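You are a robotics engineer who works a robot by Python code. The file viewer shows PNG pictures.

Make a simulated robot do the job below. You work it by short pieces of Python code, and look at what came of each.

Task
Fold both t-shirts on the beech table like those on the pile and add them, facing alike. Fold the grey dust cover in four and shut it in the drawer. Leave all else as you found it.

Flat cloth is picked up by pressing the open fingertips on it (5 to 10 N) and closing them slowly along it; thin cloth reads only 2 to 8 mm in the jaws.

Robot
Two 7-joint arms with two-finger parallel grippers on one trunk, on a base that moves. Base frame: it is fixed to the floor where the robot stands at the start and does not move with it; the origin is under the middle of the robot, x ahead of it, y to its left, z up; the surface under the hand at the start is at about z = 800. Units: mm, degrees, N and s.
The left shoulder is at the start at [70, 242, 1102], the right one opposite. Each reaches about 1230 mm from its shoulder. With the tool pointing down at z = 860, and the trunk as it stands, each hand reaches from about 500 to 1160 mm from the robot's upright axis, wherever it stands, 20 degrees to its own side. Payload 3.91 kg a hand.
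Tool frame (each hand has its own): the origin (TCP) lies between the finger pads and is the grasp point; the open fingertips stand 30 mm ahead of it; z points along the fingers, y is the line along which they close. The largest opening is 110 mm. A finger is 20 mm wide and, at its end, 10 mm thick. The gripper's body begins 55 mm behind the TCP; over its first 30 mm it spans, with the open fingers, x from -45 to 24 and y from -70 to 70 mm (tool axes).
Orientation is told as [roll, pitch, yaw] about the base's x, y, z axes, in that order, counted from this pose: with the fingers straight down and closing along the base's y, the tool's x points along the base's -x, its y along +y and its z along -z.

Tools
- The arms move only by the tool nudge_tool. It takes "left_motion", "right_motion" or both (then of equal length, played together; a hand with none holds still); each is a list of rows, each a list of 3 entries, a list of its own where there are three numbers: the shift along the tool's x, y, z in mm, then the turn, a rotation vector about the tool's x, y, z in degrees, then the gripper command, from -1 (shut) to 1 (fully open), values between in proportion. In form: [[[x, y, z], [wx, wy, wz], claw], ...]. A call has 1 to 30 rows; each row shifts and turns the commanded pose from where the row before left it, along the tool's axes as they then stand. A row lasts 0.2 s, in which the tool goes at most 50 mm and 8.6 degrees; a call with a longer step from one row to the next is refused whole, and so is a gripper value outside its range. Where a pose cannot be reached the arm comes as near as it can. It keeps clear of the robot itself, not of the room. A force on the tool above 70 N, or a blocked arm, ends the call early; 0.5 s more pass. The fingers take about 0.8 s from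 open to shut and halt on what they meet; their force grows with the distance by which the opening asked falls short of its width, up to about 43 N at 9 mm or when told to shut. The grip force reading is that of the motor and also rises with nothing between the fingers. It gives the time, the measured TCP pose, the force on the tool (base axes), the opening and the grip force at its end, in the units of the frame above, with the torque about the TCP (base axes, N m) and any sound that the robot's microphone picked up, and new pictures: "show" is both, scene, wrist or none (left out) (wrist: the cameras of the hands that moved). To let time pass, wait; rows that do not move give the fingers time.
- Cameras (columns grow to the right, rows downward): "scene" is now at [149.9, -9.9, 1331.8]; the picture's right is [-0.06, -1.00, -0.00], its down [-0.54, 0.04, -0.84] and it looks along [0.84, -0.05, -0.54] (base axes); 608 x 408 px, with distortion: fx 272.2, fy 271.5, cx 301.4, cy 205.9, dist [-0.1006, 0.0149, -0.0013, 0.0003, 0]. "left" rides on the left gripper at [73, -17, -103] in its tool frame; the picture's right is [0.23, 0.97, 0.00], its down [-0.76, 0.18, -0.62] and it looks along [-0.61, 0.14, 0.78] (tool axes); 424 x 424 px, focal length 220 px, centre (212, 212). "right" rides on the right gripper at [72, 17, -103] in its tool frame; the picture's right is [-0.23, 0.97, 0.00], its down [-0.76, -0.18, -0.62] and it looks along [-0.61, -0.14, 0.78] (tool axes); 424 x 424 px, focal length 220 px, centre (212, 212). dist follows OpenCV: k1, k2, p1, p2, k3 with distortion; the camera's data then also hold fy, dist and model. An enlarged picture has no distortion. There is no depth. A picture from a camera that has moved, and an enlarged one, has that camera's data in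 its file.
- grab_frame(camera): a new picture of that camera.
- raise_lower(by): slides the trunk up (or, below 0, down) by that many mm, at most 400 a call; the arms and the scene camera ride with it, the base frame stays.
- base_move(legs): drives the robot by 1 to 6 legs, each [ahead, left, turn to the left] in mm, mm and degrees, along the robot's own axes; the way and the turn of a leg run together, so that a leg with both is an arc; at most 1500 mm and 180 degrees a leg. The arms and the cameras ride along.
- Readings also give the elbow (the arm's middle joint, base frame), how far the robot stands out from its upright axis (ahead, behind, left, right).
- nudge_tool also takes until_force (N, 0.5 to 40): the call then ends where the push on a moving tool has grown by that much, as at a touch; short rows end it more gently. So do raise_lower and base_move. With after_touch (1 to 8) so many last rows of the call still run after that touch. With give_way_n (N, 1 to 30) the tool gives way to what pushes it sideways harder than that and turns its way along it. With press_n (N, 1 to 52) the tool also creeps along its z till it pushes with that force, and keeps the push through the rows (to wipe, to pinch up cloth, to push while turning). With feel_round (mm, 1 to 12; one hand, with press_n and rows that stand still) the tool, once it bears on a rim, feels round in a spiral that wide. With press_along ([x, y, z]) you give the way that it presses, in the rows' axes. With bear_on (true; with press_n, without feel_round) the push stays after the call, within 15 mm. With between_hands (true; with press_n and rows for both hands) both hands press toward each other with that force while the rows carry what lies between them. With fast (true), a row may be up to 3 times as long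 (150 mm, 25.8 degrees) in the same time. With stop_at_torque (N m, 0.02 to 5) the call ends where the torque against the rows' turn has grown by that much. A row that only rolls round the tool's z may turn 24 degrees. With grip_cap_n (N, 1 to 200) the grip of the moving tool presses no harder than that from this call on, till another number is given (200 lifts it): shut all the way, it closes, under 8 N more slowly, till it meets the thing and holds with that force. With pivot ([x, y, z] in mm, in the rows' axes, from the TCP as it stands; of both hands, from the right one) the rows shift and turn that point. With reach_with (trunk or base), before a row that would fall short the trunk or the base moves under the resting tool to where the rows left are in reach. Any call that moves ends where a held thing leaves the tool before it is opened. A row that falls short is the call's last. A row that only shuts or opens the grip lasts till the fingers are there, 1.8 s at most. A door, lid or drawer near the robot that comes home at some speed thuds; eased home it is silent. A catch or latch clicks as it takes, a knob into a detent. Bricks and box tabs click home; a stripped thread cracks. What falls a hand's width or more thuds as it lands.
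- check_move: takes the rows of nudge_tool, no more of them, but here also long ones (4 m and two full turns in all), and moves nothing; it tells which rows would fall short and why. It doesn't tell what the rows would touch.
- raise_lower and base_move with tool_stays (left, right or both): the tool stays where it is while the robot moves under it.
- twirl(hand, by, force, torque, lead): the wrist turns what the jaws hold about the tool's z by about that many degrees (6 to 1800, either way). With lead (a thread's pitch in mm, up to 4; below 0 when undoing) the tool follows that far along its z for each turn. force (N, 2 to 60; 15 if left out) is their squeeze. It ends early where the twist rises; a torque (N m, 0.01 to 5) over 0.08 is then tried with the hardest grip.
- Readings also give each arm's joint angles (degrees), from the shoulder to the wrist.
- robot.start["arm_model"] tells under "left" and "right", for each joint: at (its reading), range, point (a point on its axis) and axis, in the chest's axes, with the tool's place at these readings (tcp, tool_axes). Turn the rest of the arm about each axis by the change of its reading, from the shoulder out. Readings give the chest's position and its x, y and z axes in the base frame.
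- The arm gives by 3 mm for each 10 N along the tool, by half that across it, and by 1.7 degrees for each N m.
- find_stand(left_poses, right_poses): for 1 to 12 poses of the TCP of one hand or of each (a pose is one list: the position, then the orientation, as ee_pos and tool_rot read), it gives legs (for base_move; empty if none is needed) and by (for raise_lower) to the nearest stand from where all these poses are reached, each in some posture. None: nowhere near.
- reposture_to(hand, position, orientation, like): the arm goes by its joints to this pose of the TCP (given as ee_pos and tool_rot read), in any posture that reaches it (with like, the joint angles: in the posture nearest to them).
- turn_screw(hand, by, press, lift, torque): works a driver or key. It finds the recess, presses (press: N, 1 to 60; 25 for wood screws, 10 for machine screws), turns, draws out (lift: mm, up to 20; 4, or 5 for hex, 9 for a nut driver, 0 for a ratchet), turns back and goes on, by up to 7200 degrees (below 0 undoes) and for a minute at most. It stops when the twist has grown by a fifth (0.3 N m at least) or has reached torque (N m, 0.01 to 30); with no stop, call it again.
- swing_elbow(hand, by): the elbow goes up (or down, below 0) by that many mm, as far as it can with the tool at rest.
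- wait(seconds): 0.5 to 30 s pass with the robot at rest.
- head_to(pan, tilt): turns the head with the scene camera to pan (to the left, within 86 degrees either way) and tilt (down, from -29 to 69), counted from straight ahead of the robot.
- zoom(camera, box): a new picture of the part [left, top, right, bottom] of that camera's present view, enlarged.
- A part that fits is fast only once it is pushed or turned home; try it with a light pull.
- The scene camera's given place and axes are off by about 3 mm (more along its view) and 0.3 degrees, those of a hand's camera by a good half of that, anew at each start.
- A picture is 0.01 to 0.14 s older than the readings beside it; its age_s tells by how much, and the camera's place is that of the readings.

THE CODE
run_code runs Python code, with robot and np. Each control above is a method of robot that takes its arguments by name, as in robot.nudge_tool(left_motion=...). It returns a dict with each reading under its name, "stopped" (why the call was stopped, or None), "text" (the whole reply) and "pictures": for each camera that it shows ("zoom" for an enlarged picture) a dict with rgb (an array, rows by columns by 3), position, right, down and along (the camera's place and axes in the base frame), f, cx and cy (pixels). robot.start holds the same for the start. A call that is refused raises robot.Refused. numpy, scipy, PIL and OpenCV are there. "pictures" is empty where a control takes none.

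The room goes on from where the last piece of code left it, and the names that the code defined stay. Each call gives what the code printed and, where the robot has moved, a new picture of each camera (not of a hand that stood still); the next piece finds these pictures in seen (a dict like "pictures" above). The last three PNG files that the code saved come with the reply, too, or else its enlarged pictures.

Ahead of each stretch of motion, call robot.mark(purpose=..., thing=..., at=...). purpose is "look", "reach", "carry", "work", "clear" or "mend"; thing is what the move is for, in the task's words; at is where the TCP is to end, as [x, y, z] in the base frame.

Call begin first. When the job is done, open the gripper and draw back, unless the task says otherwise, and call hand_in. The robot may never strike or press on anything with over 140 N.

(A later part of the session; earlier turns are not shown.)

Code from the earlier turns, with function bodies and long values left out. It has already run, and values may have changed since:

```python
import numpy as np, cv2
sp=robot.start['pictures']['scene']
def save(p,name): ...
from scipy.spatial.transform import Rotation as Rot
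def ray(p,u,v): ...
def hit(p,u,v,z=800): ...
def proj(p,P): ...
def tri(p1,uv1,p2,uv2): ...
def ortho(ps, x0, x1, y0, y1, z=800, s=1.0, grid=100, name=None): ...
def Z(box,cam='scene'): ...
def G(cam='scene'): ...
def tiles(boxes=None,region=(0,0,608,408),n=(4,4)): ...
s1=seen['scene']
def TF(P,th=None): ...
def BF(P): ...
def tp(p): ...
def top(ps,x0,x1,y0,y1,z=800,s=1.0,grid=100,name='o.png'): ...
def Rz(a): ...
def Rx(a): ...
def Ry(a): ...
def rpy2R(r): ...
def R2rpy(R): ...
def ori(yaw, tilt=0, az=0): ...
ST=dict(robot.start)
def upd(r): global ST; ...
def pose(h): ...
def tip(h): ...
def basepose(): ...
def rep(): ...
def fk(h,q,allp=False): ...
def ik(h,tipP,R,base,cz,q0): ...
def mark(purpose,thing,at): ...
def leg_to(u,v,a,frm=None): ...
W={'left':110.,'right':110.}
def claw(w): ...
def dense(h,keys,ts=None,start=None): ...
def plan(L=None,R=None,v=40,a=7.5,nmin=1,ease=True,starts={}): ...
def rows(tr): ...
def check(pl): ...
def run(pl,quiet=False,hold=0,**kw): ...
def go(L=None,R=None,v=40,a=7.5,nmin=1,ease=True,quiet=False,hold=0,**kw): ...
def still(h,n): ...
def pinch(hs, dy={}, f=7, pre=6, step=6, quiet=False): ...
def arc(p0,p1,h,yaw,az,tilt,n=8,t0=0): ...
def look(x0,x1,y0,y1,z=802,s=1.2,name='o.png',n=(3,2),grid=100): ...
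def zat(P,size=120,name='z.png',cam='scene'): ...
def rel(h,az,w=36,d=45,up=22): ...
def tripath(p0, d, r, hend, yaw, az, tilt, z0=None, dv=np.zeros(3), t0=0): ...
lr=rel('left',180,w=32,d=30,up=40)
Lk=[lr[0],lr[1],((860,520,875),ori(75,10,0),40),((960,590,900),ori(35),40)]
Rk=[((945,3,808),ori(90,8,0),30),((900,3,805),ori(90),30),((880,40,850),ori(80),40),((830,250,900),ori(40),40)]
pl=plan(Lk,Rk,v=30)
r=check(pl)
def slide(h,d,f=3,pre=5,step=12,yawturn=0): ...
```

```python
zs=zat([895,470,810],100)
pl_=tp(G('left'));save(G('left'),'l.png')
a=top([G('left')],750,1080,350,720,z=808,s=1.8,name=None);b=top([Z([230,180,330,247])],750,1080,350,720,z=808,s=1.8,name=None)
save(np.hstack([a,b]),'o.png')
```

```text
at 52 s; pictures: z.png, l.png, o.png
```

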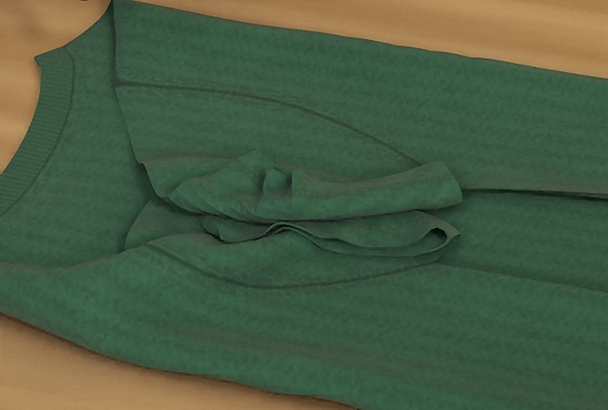

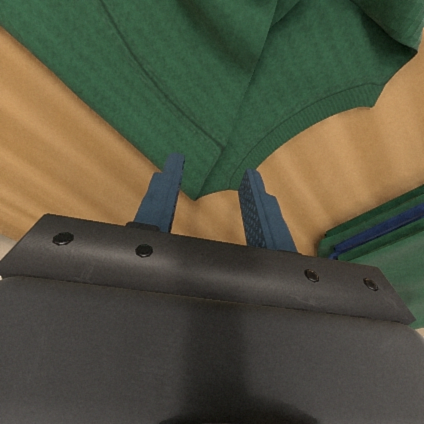

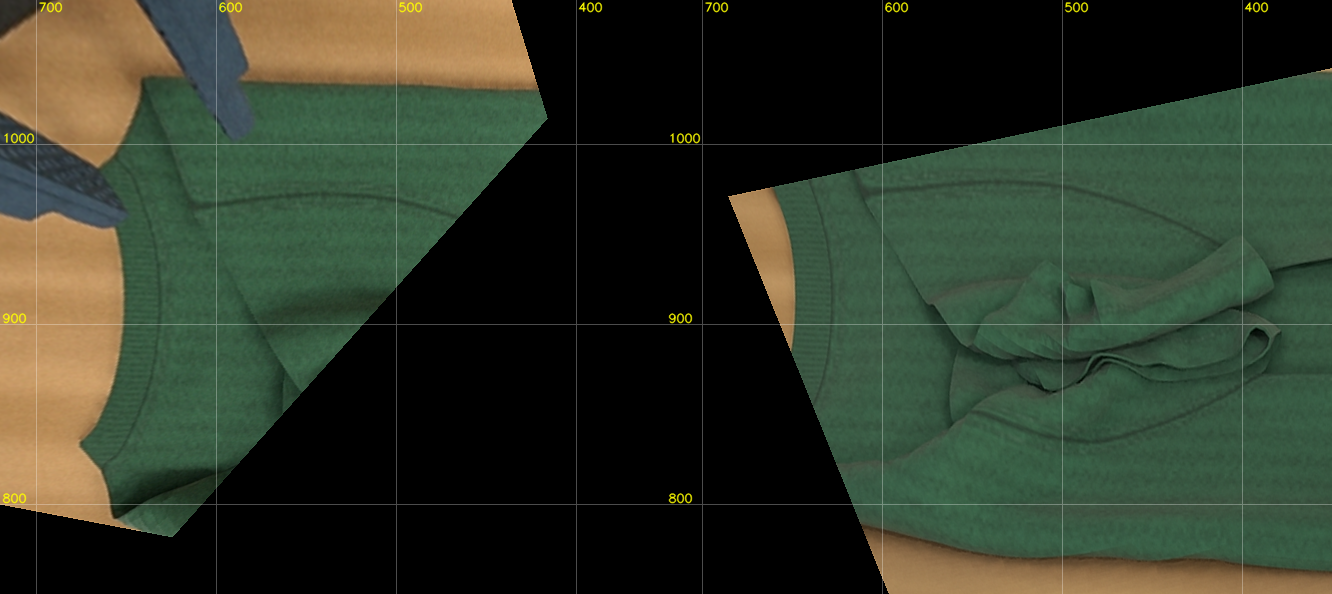

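```python
Lk=[((965,592,898),ori(30),44),((1005,610,880),ori(5),44),((1018,618,850),ori(0),44),((1018,618,812),ori(0),44)]
Rk=[((1015,36,840),ori(0),48),((860,450,900),ori(0),44),((808,625,860),ori(0),44),((808,632,814),ori(0),44)]
pl=plan(Lk,Rk,v=42);r=check(pl)
if 'every row' in r['text']:
    mark('reach','green t-shirt, shoulders',[1018,600,833]);run(pl)
```

```text
rows 19 every row is in reach
t=56.5 stop=None base=[1.606e+02 2.452e+02 2.000e-01] chest z=1302
 l tip=[1017.9  618.2  812.4] zax=[ 0.   -0.01 -1.  ] yax=[ 0.01  1.   -0.01] F=[-0.1  0.2  0.1] w=44.2 g=0.1 J=[  80   47 -102   82  -95   69 -144] el=[ 609  860 1223]
 r tip=[806.9 632.3 811.4] zax=[ 0.   -0.01 -1.  ] yax=[ 0.    1.   -0.01] F=[-0.1 -0.2  0.5] w=44.8 g=0.1 J=[ 61 -11 -85  72  59 -91  81] el=[ 685  140 1053]
  > left joints allow a turn about the tool's z of: [20.0, -320.0]
  > right joints allow a turn about the tool's z of: [100.0, -250.0]
at 57 s; pictures: scene, right, left
```

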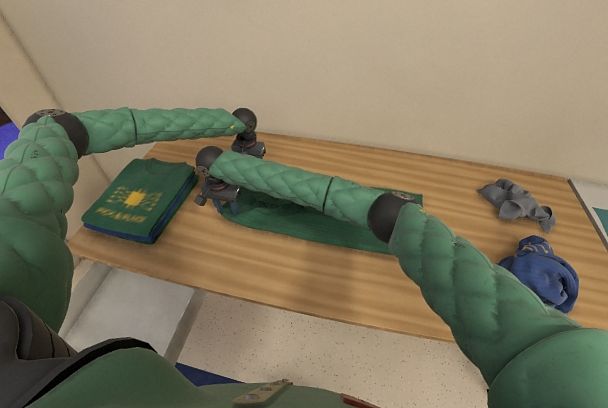

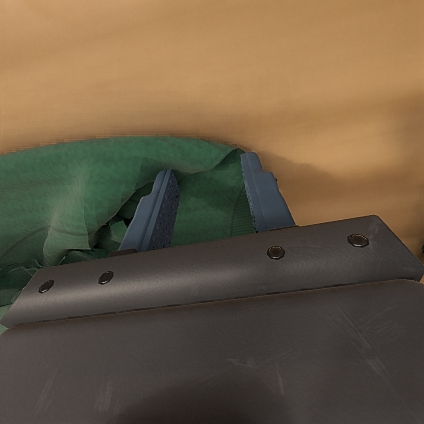

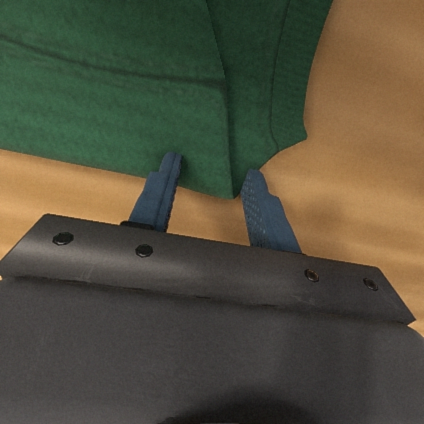

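```python
def pinch(hs,dy={},f=7,pre=5,step=6,quiet=True,tail=3):
    n=int(np.ceil(max(W[h] for h in hs)/step));rw={}
    if pre:
        upd(robot.nudge_tool(**{h+'_motion':still(h,pre) for h in hs},press_n=f))
        print('pressed',{h:(np.round(tip(h),1),ST[h+'_ft_force']) for h in hs})
    for h in hs:
        ws=np.linspace(W[h],0,n+1)[1:]
        rw[h+'_motion']=[[[0,dy.get(h,0)/n,0],[0,0,0],claw(w)] for w in ws]+[[[0,0,0],[0,0,0],-1]]*tail
    upd(robot.nudge_tool(**rw,press_n=f))
    for h in hs: W[h]=0.
    rep()
pinch(['left','right'],{'left':-15,'right':-15},f=9)
```

```text
pressed {'left': (array([1018. ,  617.7,  803.7]), [-0.7, 1.3, 9.0]), 'right': (array([807. , 632. , 802.3]), [0.2, -0.3, 10.2])}
t=60.3 stop=None base=[1.606e+02 2.452e+02 2.000e-01] chest z=1302
 l tip=[1018.4  602.7  804.1] zax=[ 0. -0. -1.] yax=[0. 1. 0.] F=[-0.1  2.6  8.2] w=2.4 g=37.9 J=[  79   46 -102   81  -96   69 -142] el=[ 617  850 1217]
 r tip=[807.1 617.9 802.7] zax=[-0. -0. -1.] yax=[-0.01  1.   -0.  ] F=[0.1 2.  8.4] w=1.8 g=43.3 J=[ 60  -9 -85  73  59 -90  80] el=[ 685  126 1045]
  > left joints allow a turn about the tool's z of: [20.0, -310.0]
  > right joints allow a turn about the tool's z of: [100.0, -250.0]
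at 60 s; pictures: scene, right, left
```

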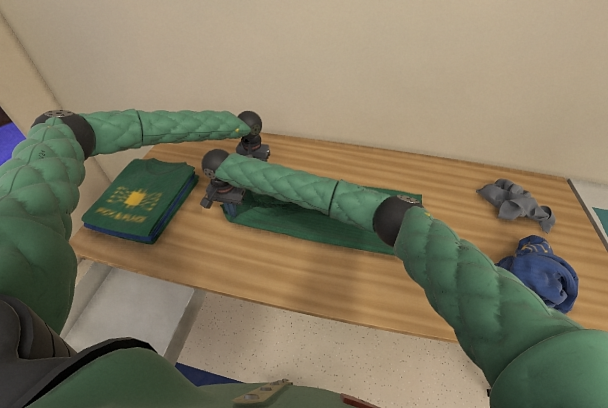

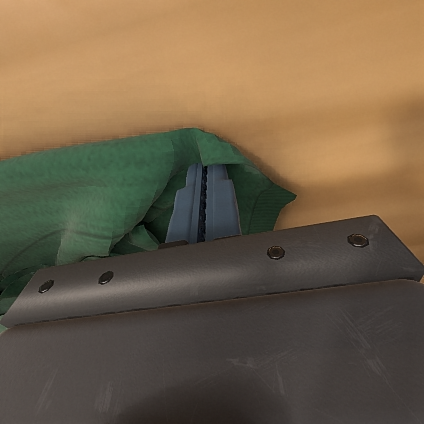

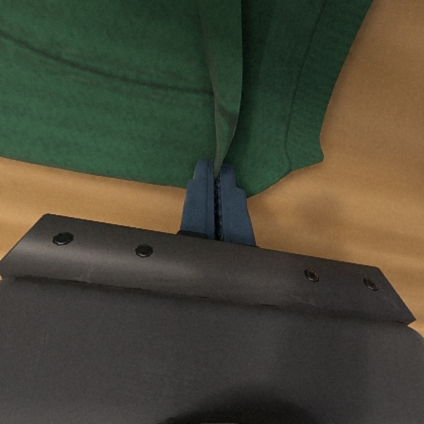

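```python
mark('mend','green t-shirt, near shoulder',[772,626,838])
go(R=[((795,620,814),ori(0)),((770,626,809),ori(0))],v=12)
def wtop(h,x0,x1,y0,y1,z=806,s=2,name='w.png'): return top([G(h)],x0,x1,y0,y1,z=z,s=s,name=name,grid=50)
_=zat([800,600,805],90)
```

```text
t=61.6 stop=None base=[1.606e+02 2.452e+02 2.000e-01] chest z=1302
 l tip=[1018.1  602.3  804.1] zax=[ 0. -0. -1.] yax=[0. 1. 0.] F=[-2.2  2.6  9.3] w=2.4 g=37.7 J=[  79   46 -102   82  -96   69 -142] el=[ 617  850 1217]
 r tip=[771.3 624.9 806.2] zax=[ 0.01 -0.   -1.  ] yax=[ 0.  1. -0.] F=[ 3.9 -1.   0.8] w=1.8 g=42.9 J=[ 59  -9 -85  77  57 -92  85] el=[ 678  127 1036]
  > right joints allow a turn about the tool's z of: [100.0, -260.0]
at 62 s; pictures: scene, right, z.png
```

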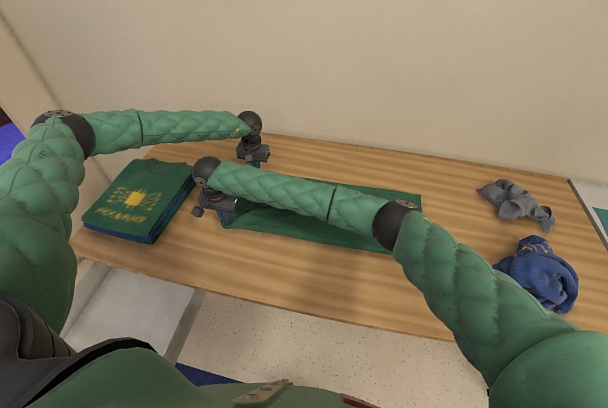

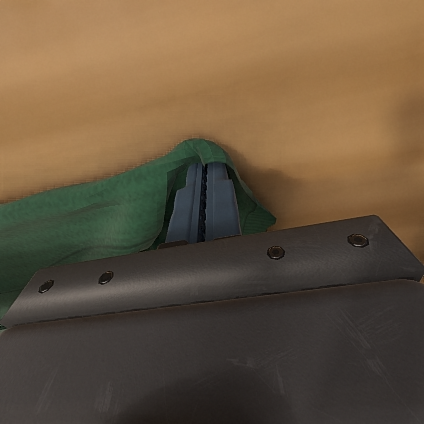

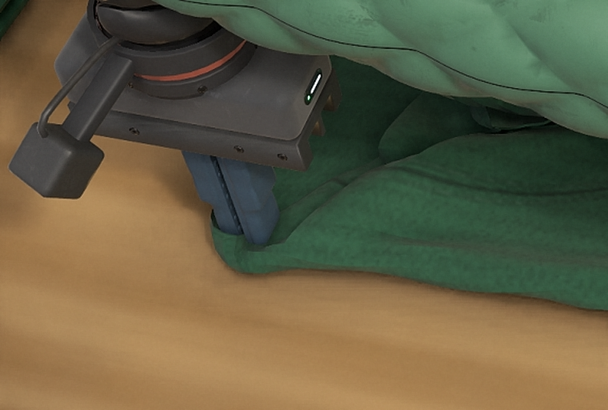

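```python
mark('clear','green t-shirt',[1020,300,930])
tl=tip('left')
Lk=[(tl+[0,0,1],ori(0),0),(tl+[0,4,8],ori(0),22),(tl+[0,6,45],ori(0),30),((1022,330,900),ori(0),44)]
Rk=[((792,626,807),ori(0),0),((792,628,813),ori(0),22),((792,628,850),ori(0),30),((790,200,900),ori(0),44)]
pl=plan(Lk,Rk,v=42);r=check(pl)
if 'every row' in r['text']:
    run(pl)
    _=look(650,1130,-100,780,z=806)
    _=zat([880,580,805],110)
```

```text
rows 14 every row is in reach
t=65.7 stop=None base=[1.605e+02 2.452e+02 2.000e-01] chest z=1301
 l tip=[1022.4  330.3  897.8] zax=[-0. -0. -1.] yax=[ 0.  1. -0.] F=[-0.   0.2  0.1] w=43.1 g=0.1 J=[  84   29 -100   84  -94   76 -124] el=[ 712  715 1244]
 r tip=[788.7 200.4 898.9] zax=[-0.01  0.   -1.  ] yax=[0. 1. 0.] F=[-0.1 -0.2  0.2] w=44.4 g=0.0 J=[ 61  35 -76 116  66 -97  77] el=[ 632 -277 1082]
  > left joints allow a turn about the tool's z of: [40.0, -300.0]
  > right joints allow a turn about the tool's z of: [100.0, -250.0]
at 66 s; pictures: scene, right, left, o.png, z.png
```

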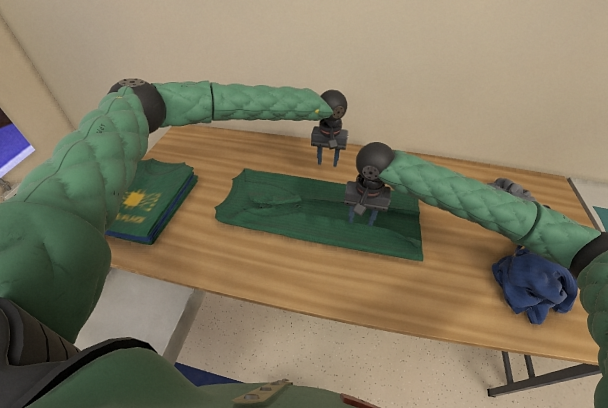

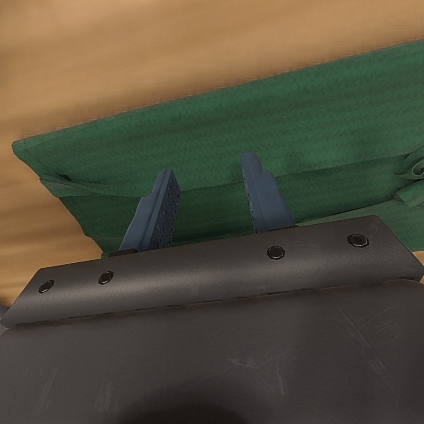

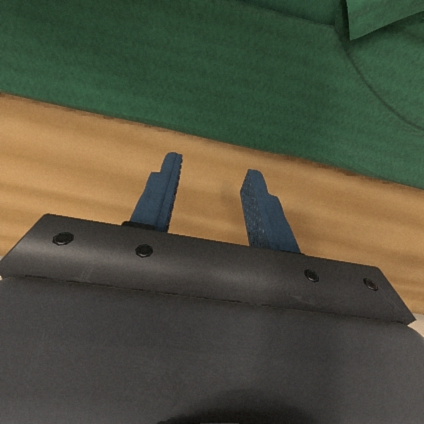

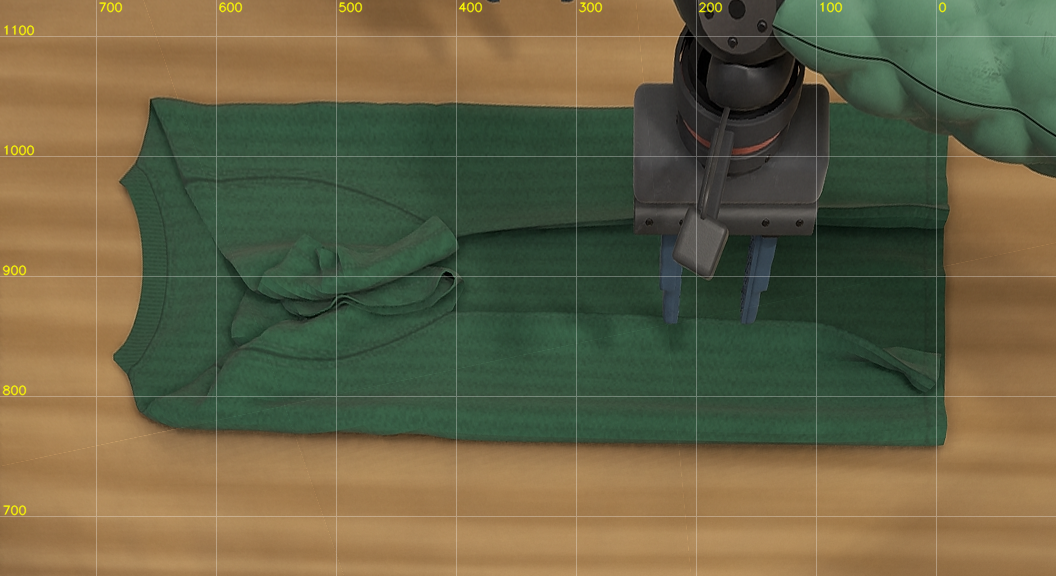

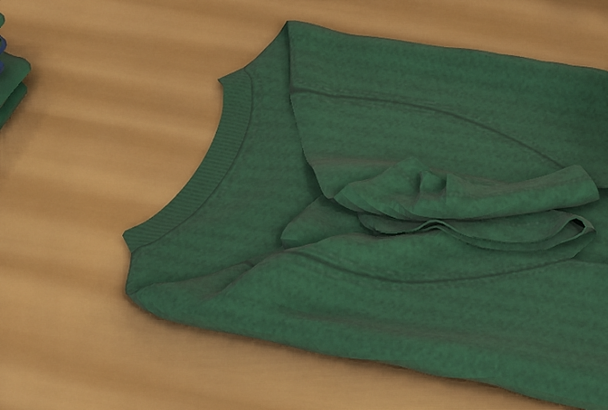

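```python
Lk=[((1020,70,865),ori(0),44),((1019,24,813),ori(0),44)]
Rk=[((783,45,865),ori(0),44),((782,24,813),ori(0),44)]
pl=plan(Lk,Rk,v=42);r=check(pl)
if 'every row' in r['text']:
    mark('reach','green t-shirt, hem corners',[1019,40,833]);run(pl,quiet=True)
    pinch(['left','right'],{'left':14,'right':14},f=8)
```

```text
rows 10 every row is in reach
pressed {'left': (array([1019. ,   24.2,  804.2]), [-0.4, 0.2, 5.5]), 'right': (array([782.3,  24.9, 804. ]), [1.1, -0.5, 6.1])}
t=73.0 stop=None base=[1.606e+02 2.452e+02 2.000e-01] chest z=1301
 l tip=[1019.3   38.1  804.2] zax=[-0.01 -0.   -1.  ] yax=[-0.01  1.    0.  ] F=[ 0.1 -2.1  8.1] w=7.7 g=10.8 J=[  77   -1 -100   58  -96   74 -119] el=[ 748  444 1171]
 r tip=[782.9  38.7 804.6] zax=[ 0.  0. -1.] yax=[-0.01  1.    0.  ] F=[ 0.  -1.5  7.8] w=8.6 g=14.0 J=[ 54  50 -77 116  62 -86  64] el=[ 528 -391 1087]
  > left joints allow a turn about the tool's z of: [50.0, -290.0]
  > right joints allow a turn about the tool's z of: [130.0, -240.0]
at 73 s; pictures: scene, right, left
```

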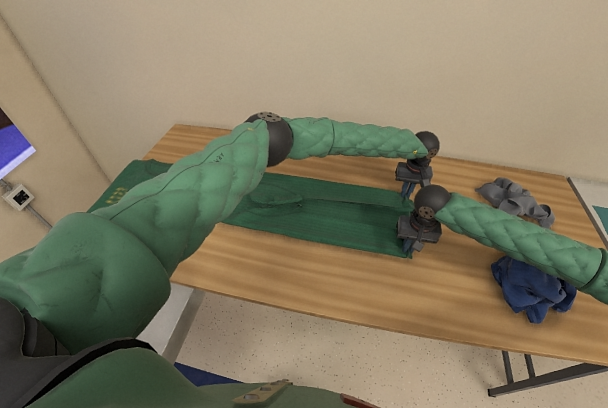

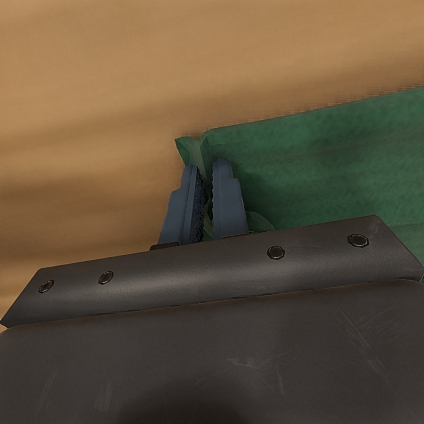

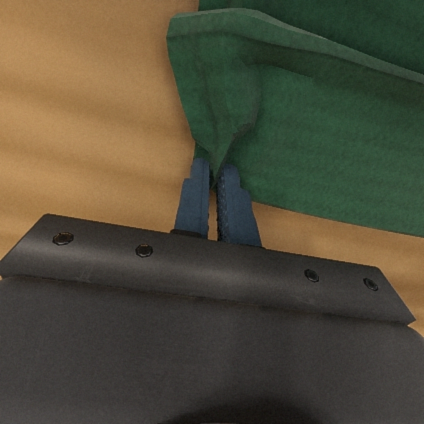

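```python
for tl in [38,30,22]:
    Lk=tripath(tip('left'),[0,1,0],294,18,0,-90,40,dv=[3,0,0]);Rk=tripath(tip('right'),[0,1,0],294,18,0,-90,tl,dv=[9,0,0])
    pl=plan(Lk,Rk,v=32);r=check(pl)
    if 'every row' in r['text']: break
print(tl)
if 'every row' in r['text']:
    mark('work','green t-shirt, hem',[1022,628,845]);run(pl)
    _=look(650,1130,200,780,z=812,n=(2,2))
```

```text
rows 27 right hand would fall short: row 25, 26, 27 (row 25: the arm would meet the robot's body; short by 11.0 mm and 0.0 degrees; no clear posture reaches the last pose from here; it does with the base 71.0 mm ahead and 71.0 to the left and the trunk moved by 150.0; it does with the tool turned by [15.0, -3.0, 0.0] degrees about the base axes; with reach_with the robot looks for a place from which the rows are in reach)
rows 27 right hand would fall short: row 27 (row 27: the arm would meet the robot's body; short by 13.0 mm and 0.0 degrees; the last pose is in reach with the trunk moved by -250.0 mm; with reach_with the robot looks for a place from which the rows are in reach)
rows 27 every row is in reach
22
t=79.6 stop=None base=[1.605e+02 2.453e+02 2.000e-01] chest z=1302
 l tip=[1023.9  608.7  818.9] zax=[ 0.01 -0.65 -0.76] yax=[ 0.    0.76 -0.65] F=[-0.3  0.3  0.6] w=7.1 g=8.7 J=[  52   48  -60   72  -74   72 -171] el=[ 535  871 1079]
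 r tip=[793.4 609.1 820.6] zax=[-0.   -0.37 -0.93] yax=[ 0.    0.93 -0.37] F=[-0.1 -0.5  1.8] w=8.2 g=12.7 J=[  76  -18 -105   64   80  -96   86] el=[ 707  209 1170]
  > left joints allow a turn about the tool's z of: [0.0, -350.0]
  > right joints allow a turn about the tool's z of: [90.0, -250.0]
at 80 s; pictures: scene, right, left, o.png
```

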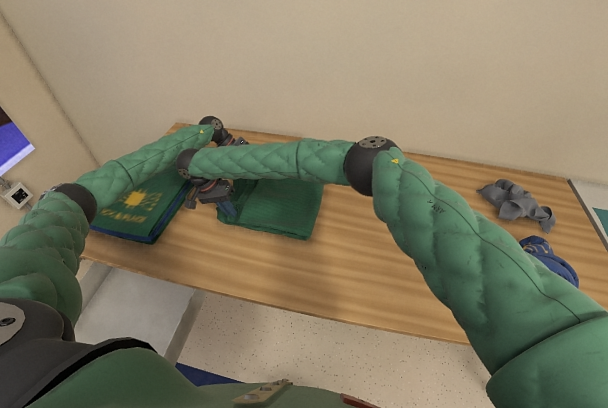

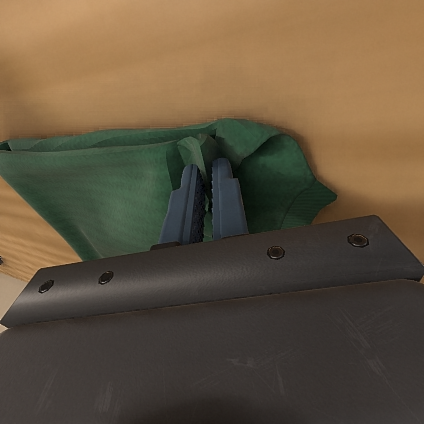

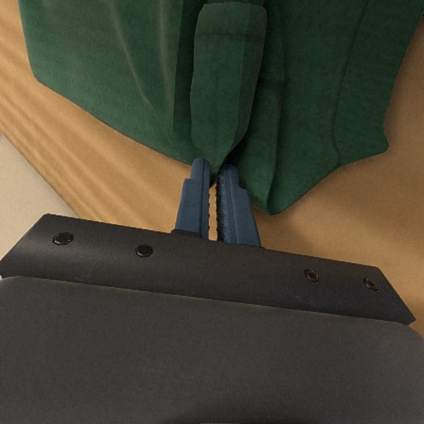

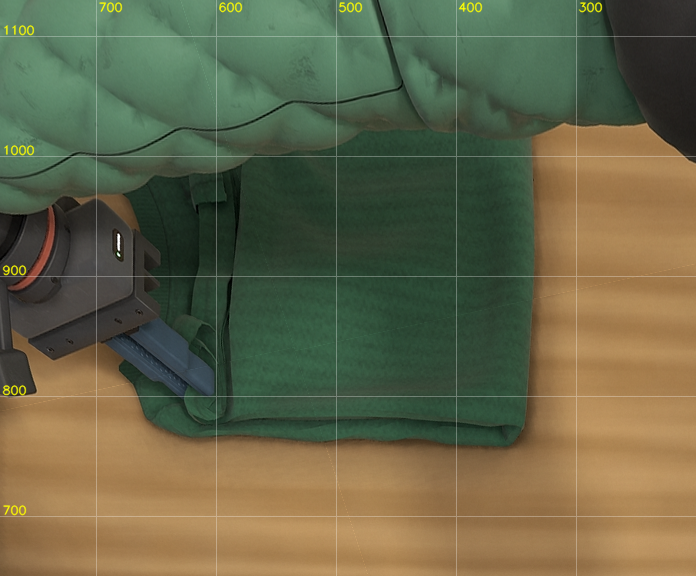

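```python
mark('clear','green t-shirt',[1015,400,940])
def rel2(h,w=30,d=45,sh=(0,0,0)):
    p=tip(h)+np.array(sh,float);R=pose(h)[1];y=R[:,1]*np.sign(R[2,1])
    p1=p+y*(w-7)/2
    return [(p,R,0),(p1,R,w),(p1-R[:,2]*d,R,w)]
Lk=rel2('left',sh=(-2,0,0))+[((1015,560,900),ori(0,10,-90),40),((1015,400,910),ori(0,5,90),42)]
Rk=rel2('right',sh=(-8,0,1),d=35)+[((788,540,900),ori(0,5,-90),40),((788,330,910),ori(0,5,90),42)]
pl=plan(Lk,Rk,v=40);r=check(pl)
if 'every row' in r['text']:
    run(pl)
    _=look(650,1130,200,780,z=812,n=(2,2))
```

```text
rows 14 every row is in reach
t=82.9 stop=None base=[1.605e+02 2.452e+02 2.000e-01] chest z=1301
 l tip=[1014.7  400.1  908.6] zax=[-0.    0.09 -1.  ] yax=[0.   1.   0.09] F=[0.2 0.2 0. ] w=42.4 g=0.1 J=[  70   33  -78   87 -110   94 -128] el=[ 671  754 1151]
 r tip=[788.2 329.4 910.5] zax=[-0.01  0.09 -1.  ] yax=[-0.    1.    0.09] F=[-0.1 -0.   0.4] w=40.7 g=0.0 J=[ 78  24 -95 111  76 -80  88] el=[ 721 -184 1194]
  > left joints allow a turn about the tool's z of: [40.0, -310.0]
  > right joints allow a turn about the tool's z of: [90.0, -260.0]
at 83 s; pictures: scene, right, left, o.png
```

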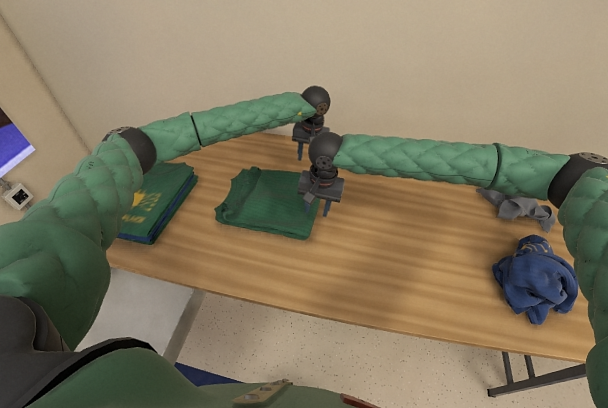

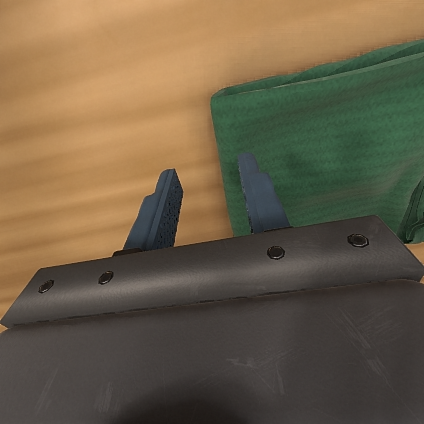

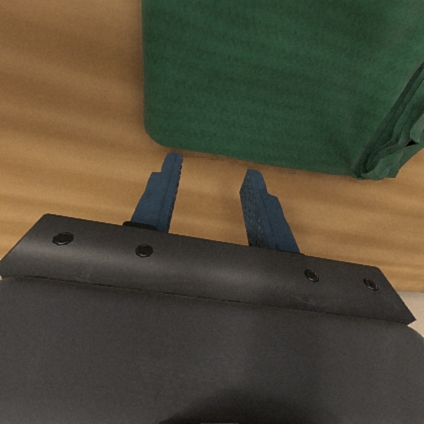

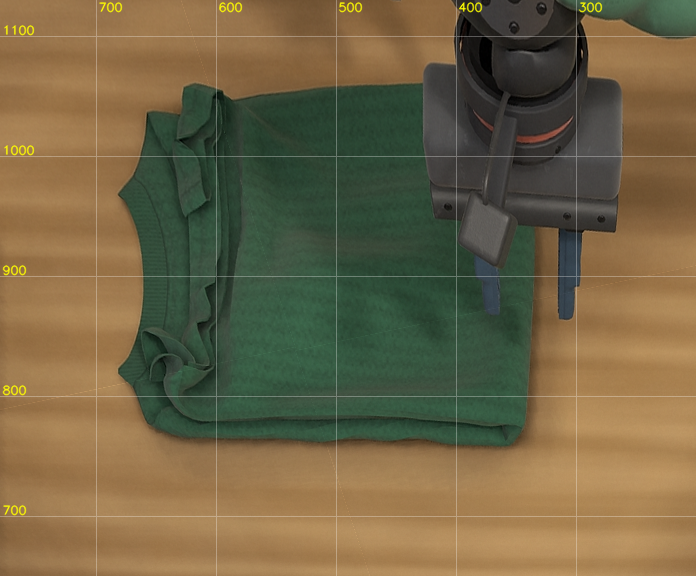

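```python
a=top([G('left')],720,1100,280,680,z=812,s=1.5,name=None,grid=50);b=top([G('right')],720,1100,280,680,z=812,s=1.5,name=None,grid=50)
save(np.hstack([a,b]),'o.png')
for base,cz in [((160,300,20),1400),((170,320,25),1350),((200,300,25),1400)]:
  print(base,cz)
  for h,seq in [('left',[((1015,350,805),ori(0,20,90)),((1015,600,1150),ori(0,10,90)),((980,1070,1200),ori(90,20,0)),((800,1070,1020),ori(90,30,0)),((650,1070,865),ori(90,35,0))]),
                ('right',[((790,350,805),ori(0,20,90)),((790,600,1150),ori(0,10,90)),((980,845,1200),ori(90,20,0)),((800,845,1020),ori(90,30,0)),((650,845,865),ori(90,35,0))])]:
    q=np.array(ST[h+'_joint angles'])
    for P,R in seq:
        q,e,el=ik(h,P,R,base,cz,q); print(' ',h,P,np.round(q),round(e,1),np.round(el))
```

```text
(160, 300, 20) 1400
  left (1015, 350, 805) [  63.  -14.  -95.   43. -124.   87. -136.] 0.0 [ 634.  559. 1169.]
  left (1015, 600, 1150) [  80.   16.  -79.   75. -109.  102. -143.] 0.0 [ 600.  838. 1323.]
  left (980, 1070, 1200) [  75.   42.  -61.   65. -108.   83.  -92.] 0.0 [ 417. 1015. 1310.]
  left (800, 1070, 1020) [  53.   64.  -62.   92. -108.   56.  -84.] 0.0 [ 192. 1076. 1257.]
  left (650, 1070, 865) [  37.   75.  -67.   99. -114.   30.  -80.] 0.0 [  77. 1078. 1271.]
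  right (790, 350, 805) [ 59.  53. -99. 112.  60. -48.  87.] 0.0 [ 737. -178. 1219.]
  right (790, 600, 1150) [ 86.  28. -89. 109.  85. -80. 101.] 0.0 [ 849.   65. 1370.]
  right (980, 845, 1200) [ 95.  -5. -99.  56.  80. -82.  -8.] 0.0 [ 783.  361. 1444.]
  right (800, 845, 1020) [  87.   -7. -109.   77.   62.  -81.   22.] 0.0 [ 774.  377. 1368.]
  right (650, 845, 865) [  76.  -16. -118.   78.   51.  -84.   38.] 0.0 [ 712.  438. 1269.]
(170, 320, 25) 1350
  left (1015, 350, 805) [  65.  -19.  -95.   44. -123.   90. -136.] 0.0 [ 632.  569. 1143.]
  left (1015, 600, 1150) [  83.    8.  -78.   72. -108.  105. -144.] 0.0 [ 602.  836. 1295.]
  left (980, 1070, 1200) [  78.   35.  -59.   64. -110.   87.  -91.] 0.0 [ 425. 1023. 1273.]
  left (800, 1070, 1020) [  55.   58.  -57.   95. -111.   64.  -83.] 0.0 [ 190. 1087. 1188.]
  left (650, 1070, 865) [  38.   71.  -62.  104. -116.   39.  -80.] 0.0 [  48. 1087. 1200.]
  right (790, 350, 805) [  62.   62. -100.  120.   60.  -48.   90.] 0.0 [ 756. -181. 1216.]
  right (790, 600, 1150) [ 90.  36. -89. 115.  88. -81. 104.] 0.0 [ 874.   69. 1356.]
  right (980, 845, 1200) [ 99.   5. -99.  66.  82. -85.  -3.] 0.0 [ 826.  351. 1432.]
  right (800, 845, 1020) [  91.    1. -107.   87.   65.  -85.   26.] 0.0 [ 817.  384. 1357.]
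  right (650, 845, 865) [  81.   -9. -116.   89.   54.  -88.   43.] 0.0 [ 760.  458. 1257.]
(200, 300, 25) 1400
  left (1015, 350, 805) [  62.  -16.  -97.   49. -125.   88. -134.] 0.0 [ 648.  580. 1162.]
  left (1015, 600, 1150) [  80.   12.  -79.   78. -109.  103. -142.] 0.0 [ 608.  849. 1316.]
  left (980, 1070, 1200) [  74.   39.  -60.   68. -109.   84.  -92.] 0.0 [ 418. 1020. 1300.]
  left (800, 1070, 1020) [  52.   61.  -59.   94. -110.   58.  -85.] 0.0 [ 190. 1069. 1236.]
  left (650, 1070, 865) [  36.   72.  -64.  100. -115.   33.  -84.] 0.0 [  66. 1065. 1248.]
  right (790, 350, 805) [  57.   58. -100.  118.   53.  -47.   95.] 0.0 [ 789. -177. 1228.]
  right (790, 600, 1150) [ 85.  33. -88. 116.  83. -81. 108.] 0.0 [ 906.   75. 1364.]
  right (980, 845, 1200) [ 95.   3. -99.  67.  79. -84.   0.] 0.0 [ 852.  349. 1451.]
  right (800, 845, 1020) [  87.   -2. -108.   84.   62.  -84.   28.] 0.0 [ 831.  391. 1368.]
  right (650, 845, 865) [  76.  -13. -117.   83.   51.  -87.   43.] 0.0 [ 759.  461. 1265.]
at 83 s; pictures: o.png
```

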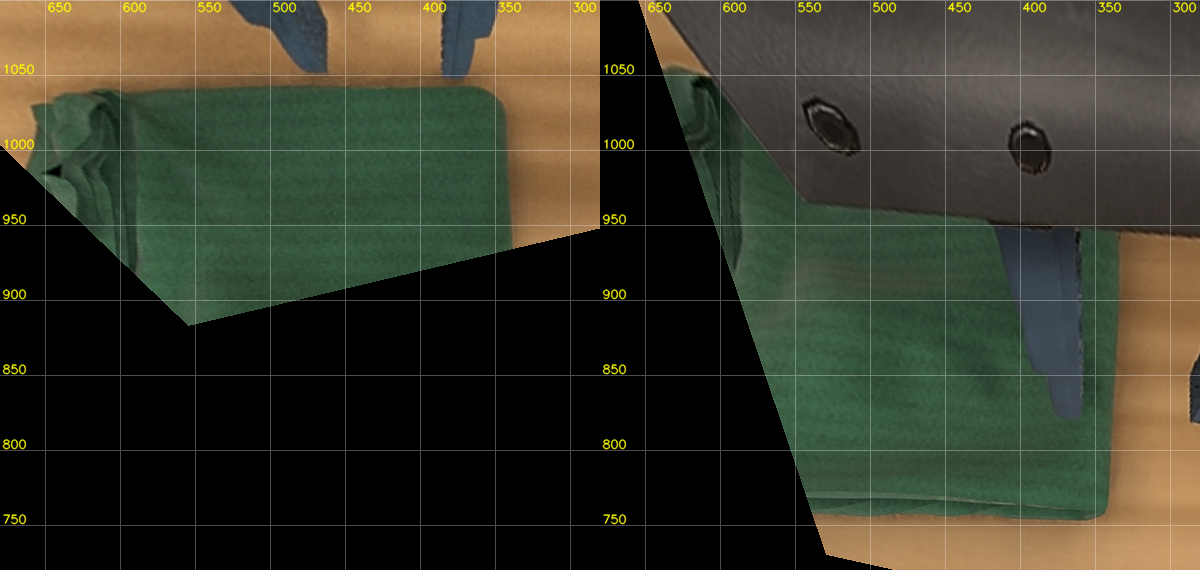

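```python
print('left wall',TF(hit(s1,30,243,0)))
def scoop(hs,az,thick=9.3,wend=12,f=8,step=6,pre=5):
    e=np.array([np.cos(np.radians(az)),np.sin(np.radians(az)),0])
    if pre:
        upd(robot.nudge_tool(**{h+'_motion':still(h,pre) for h in hs},press_n=f))
        print('pressed',{h:(np.round(tip(h),1),ST[h+'_ft_force']) for h in hs})
    pl={}
    for h in hs:
        p=tip(h);R=pose(h)[1];sg=np.sign(R[:,1]@e);w0=W[h];piv=p+sg*R[:,1]*w0/2
        t0=np.degrees(np.arcsin(thick/(w0+10)));ax=np.array([e[1],-e[0],0])
        ws=np.linspace(w0,wend,int(np.ceil((w0-wend)/step))+1)
        P=[];Rs=[]
        for w in ws:
            Rk=Rot.from_rotvec(ax*(np.arcsin(thick/(w+10))-np.radians(t0))).as_matrix()@R
            P.append(piv-sg*Rk[:,1]*w/2);Rs.append(Rk)
        pl[h]=(np.array(P+[P[-1]]*4),np.array(Rs+[Rs[-1]]*4),np.r_[ws,0,0,0,0])
    return run(pl,press_n=f)
Rs_=ori(0,10.3,90)
pl=plan([((1016,350,850),Rs_,42),((1016,351,815),Rs_,42)],[((790,345,850),Rs_,42),((790,351,815),Rs_,42)],v=35);r=check(pl)
if 'every row' in r['text']:
    mark('reach','green t-shirt, crease',[1016,355,836]);run(pl,quiet=True)
    scoop(['left','right'],90)
```

```text
left wall [-713.44865205 2096.69958097    0.        ]
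rows 5 every row is in reach
pressed {'left': (array([1016.8,  352.1,  805.6]), [0.9, -0.7, 5.2]), 'right': (array([790.9, 352.9, 806.2]), [0.3, 0.0, 2.4])}
t=87.7 stop=None base=[1.606e+02 2.452e+02 2.000e-01] chest z=1301
 l tip=[1016.3  366.   806.6] zax=[-0.    0.42 -0.91] yax=[-0.    0.91  0.42] F=[-1.4 -0.3  8.6] w=7.8 g=22.6 J=[  70   22  -90   77 -121   99 -123] el=[ 707  658 1126]
 r tip=[791.4 366.6 808.2] zax=[ 0.01  0.43 -0.9 ] yax=[-0.    0.9   0.43] F=[ 2.1 -0.4  9. ] w=8.3 g=26.2 J=[ 65  27 -93 106  68 -58  80] el=[ 675 -210 1091]
  > left joints allow a turn about the tool's z of: [50.0, -310.0]
  > right joints allow a turn about the tool's z of: [130.0, -260.0]
at 88 s; pictures: scene, right, left
```

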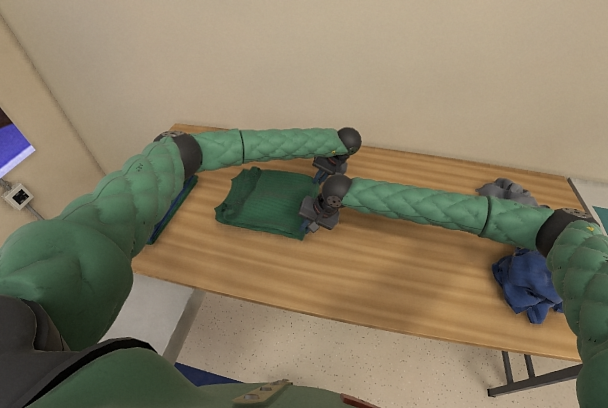

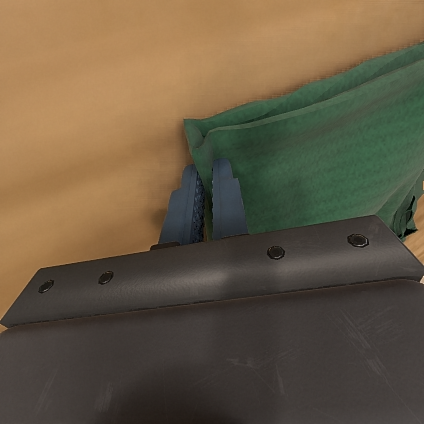

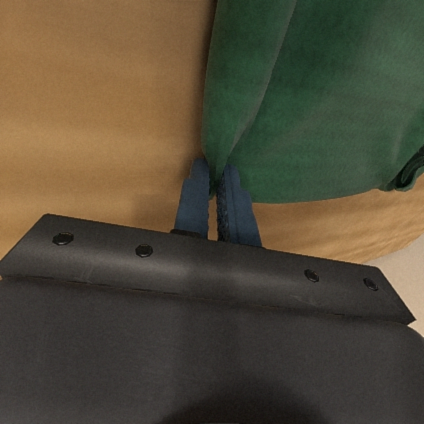

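```python
pl=plan([((1016,400,880),ori(0,20,90)),((1016,600,1115),ori(0,10,90))],[((790,400,880),ori(0,20,90)),((790,600,1115),ori(0,10,90))],v=32);r=check(pl)
if 'every row' in r['text']:
    mark('carry','green t-shirt',[1016,595,1245]);run(pl,quiet=True)
    if not ST['stopped']: upd(robot.raise_lower(by=100))
    rep()
    _=zat([900,600,1030],200)
```

```text
rows 14 every row is in reach
t=93.5 stop=None base=[1.605e+02 2.452e+02 2.000e-01] chest z=1402
 l tip=[1015.6  603.7 1210.2] zax=[ 0.    0.17 -0.98] yax=[0.   0.98 0.17] F=[-1.   0.2 -0.5] w=7.2 g=19.7 J=[  83   48  -76   91 -103  105 -139] el=[ 611  866 1364]
 r tip=[ 791.4  603.6 1210.1] zax=[-0.    0.17 -0.99] yax=[0.01 0.99 0.17] F=[ 0.7  0.2 -0.3] w=7.0 g=20.3 J=[ 88  -2 -84  91  86 -86  93] el=[ 762   62 1383]
at 94 s; pictures: scene, right, left, z.png
```

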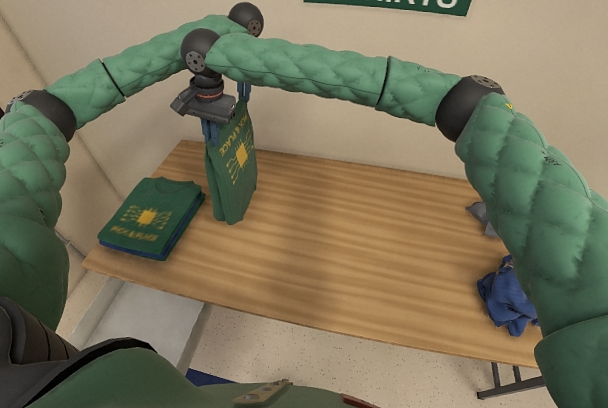

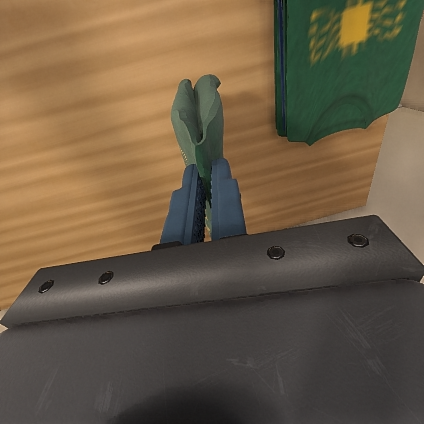

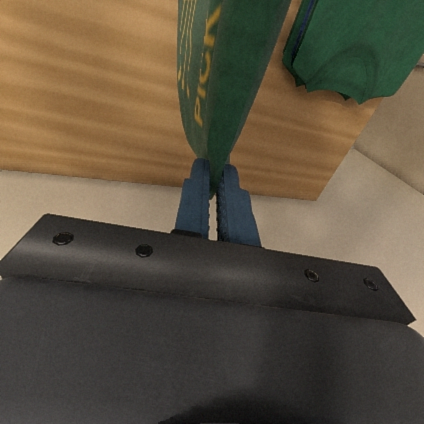

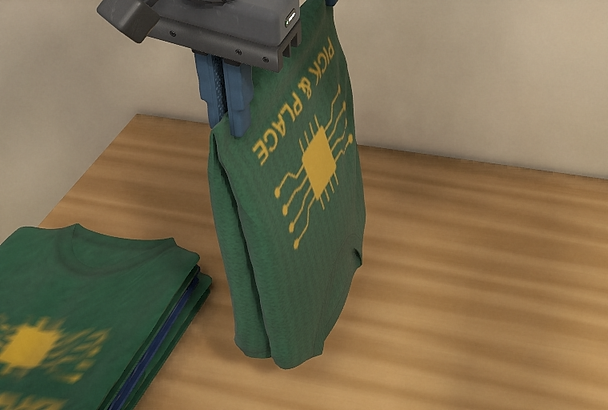

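```python
def plane(ps,o,ex,ey,w,h,s=1.0,name='p.png',grid=100,lab=None):
    # picture of a plane: o top-left point (table frame), ex to the right, ey downward
    if isinstance(ps,dict): ps=[ps]
    o,ex,ey=[np.array(x,float) for x in (o,ex,ey)]
    Wd,H=int(w*s),int(h*s);a=(np.arange(Wd)+.5)/s;b=(np.arange(H)+.5)/s
    P=o+a[None,:,None]*ex+b[:,None,None]*ey;out=np.zeros((H,Wd,3),np.uint8)
    for p in ps:
        uv=proj(tp(p),P);hh,ww=p['rgb'].shape[:2]
        ok=np.isfinite(uv).all(-1);uv=np.nan_to_num(uv,nan=-10).astype(np.float32)
        ok&=(uv[...,0]>=0)&(uv[...,0]<=ww-1)&(uv[...,1]>=0)&(uv[...,1]<=hh-1)
        out[ok]=cv2.remap(np.ascontiguousarray(p['rgb']),uv[...,0],uv[...,1],cv2.INTER_CUBIC)[ok]
    ov=out.copy();ia=np.argmax(abs(ex));ib=np.argmax(abs(ey))
    for x in range(0,int(w)+1,grid): cv2.line(ov,(int(x*s),0),(int(x*s),H),(255,255,255),1)
    for y in range(0,int(h)+1,grid): cv2.line(ov,(0,int(y*s)),(Wd,int(y*s)),(255,255,255),1)
    out=cv2.addWeighted(ov,.3,out,.7,0)
    for x in range(0,int(w)+1,grid): cv2.putText(out,'%d'%round((o+x*ex)[ia]),(int(x*s)+2,11),0,.4,(255,255,0),1,cv2.LINE_AA)
    for y in range(0,int(h)+1,grid): cv2.putText(out,'%d'%round((o+y*ey)[ib]),(2,int(y*s)-2),0,.4,(255,255,0),1,cv2.LINE_AA)
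    if name: save(out,name)
    return out
s3=G()
plane([s3,Z([170,80,310,174]),Z([170,150,310,244])],(1100,595,1300),(-1,0,0),(0,0,-1),400,500,s=1.4)
P,e=tri(sp,(360.5,8.5),s3,(466,16));print('sign',TF(P),e)
T3=[s3,Z([20,250,230,391])]
top(T3,150,700,500,1200,z=760,s=1.2)
```

```text
sign [1305.76426339  -21.7389295  1423.34263067] 0.5770051064165043
at 94 s; pictures: p.png, o.png
```

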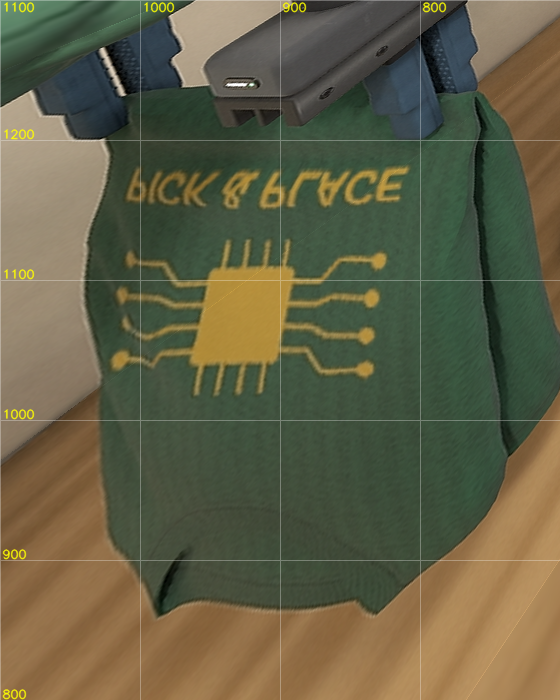

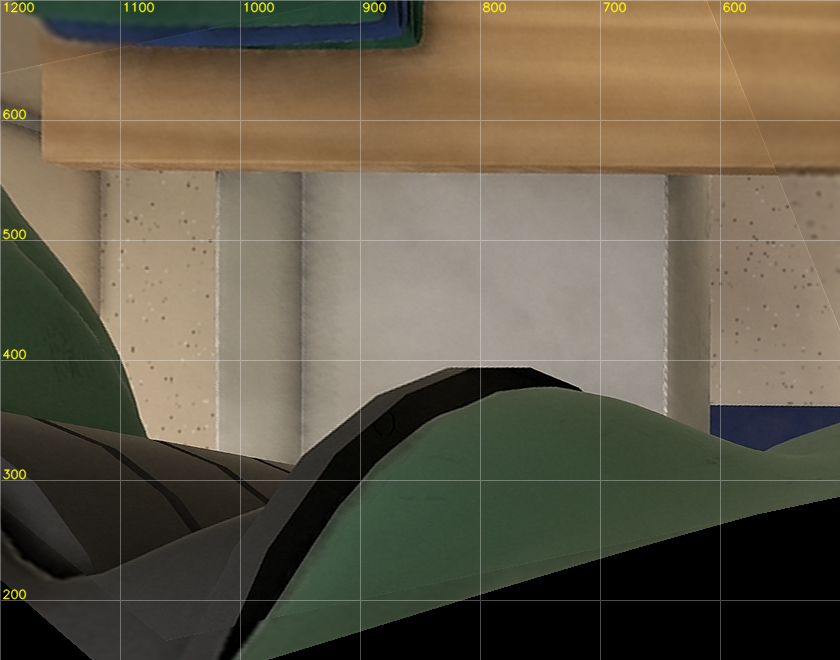

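```python
mark('carry','green t-shirt',[1016,598,1240])
upd(robot.base_move(legs=[leg_to(180,305,32)],tool_stays='both'));rep()
```

```text
t=99.3 stop=None base=[173.3 312.1  31.7] chest z=1400
 l tip=[1016.4  600.9 1211.6] zax=[ 0.    0.17 -0.99] yax=[0.   0.99 0.17] F=[-1.   0.3 -0.6] w=7.2 g=19.6 J=[  87    2  -81   70 -105  103 -146] el=[ 576  817 1379]
 r tip=[ 792.5  601.6 1211.7] zax=[ 0.    0.17 -0.99] yax=[0.   0.99 0.17] F=[ 0.5 -0.1 -0.3] w=7.0 g=20.0 J=[ 86  42 -81 119  87 -88 108] el=[ 898   77 1377]
at 99 s; pictures: scene, left
```

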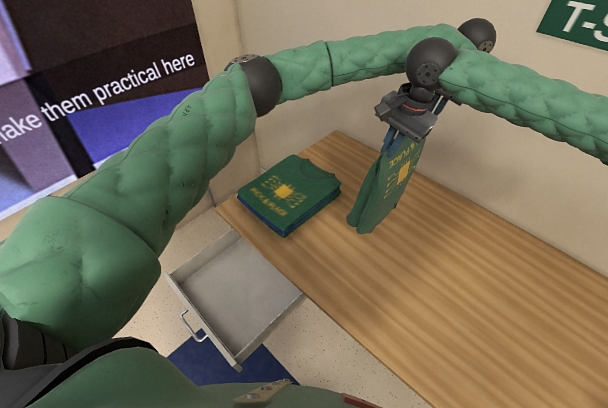

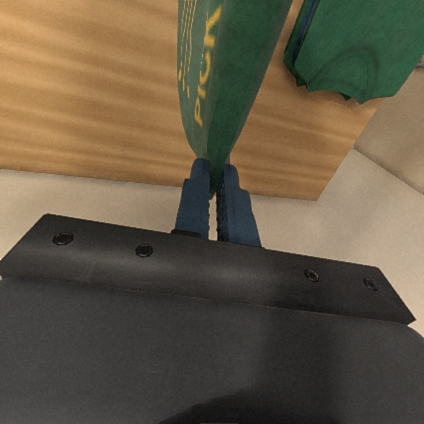

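```python
s4=G();D4=[s4,Z([150,215,320,329]),Z([150,280,320,394]),Z([220,140,360,234])]
def pair(seq,half):
    # seq: (centre, psi, tilt) ; tilt>0 points the fingers toward psi-90
    Lk=[];Rk=[]
    for c,psi,t in seq:
        e=np.array([np.cos(np.radians(psi)),np.sin(np.radians(psi)),0]);R=ori(psi,t,psi-90)
        Lk.append((np.array(c,float)+half*e,R));Rk.append((np.array(c,float)-half*e,R))
    return Lk,Rk
half=np.linalg.norm(tip('left')-tip('right'))/2;print(half)
seq=[((925,650,1222),15,-5),((950,715,1230),30,0),((975,785,1232),45,5),((1000,855,1228),60,10),((1020,920,1215),75,15),((1030,957,1190),90,20)]
seq2=[((965,957,1175),90,22),((810,957,1020),90,30),((662,957,872),90,38)]
r=check(plan(*pair(seq+seq2,half),v=30))
pl=plan(*pair(seq,half),v=30);r2=check(pl)
if 'every row' in r['text']:
    mark('carry','green t-shirt',[1020,1069,1218]);run(pl)
    _=zat([1000,957,950],200)
```

```text
111.93390178032503
rows 36 every row is in reach
rows 19 every row is in reach
t=104.1 stop=None base=[173.3 312.1  31.7] chest z=1398
 l tip=[1027.9 1069.7 1189.9] zax=[ 0.34  0.   -0.94] yax=[-0.94  0.   -0.34] F=[-0.2 -0.  -0.6] w=6.7 g=17.4 J=[  84   23  -74   50 -101   76  -97] el=[ 448  968 1358]
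 r tip=[1029.3  846.3 1189.9] zax=[ 0.34 -0.01 -0.94] yax=[-0.94  0.   -0.34] F=[ 0.1 -0.3  0. ] w=6.5 g=18.3 J=[ 93  13 -94  67  73 -86  -4] el=[ 862  341 1424]
  > left joints allow a turn about the tool's z of: [70.0, -270.0]
  > right joints allow a turn about the tool's z of: [180.0, -160.0]
at 104 s; pictures: scene, right, left, z.png
```

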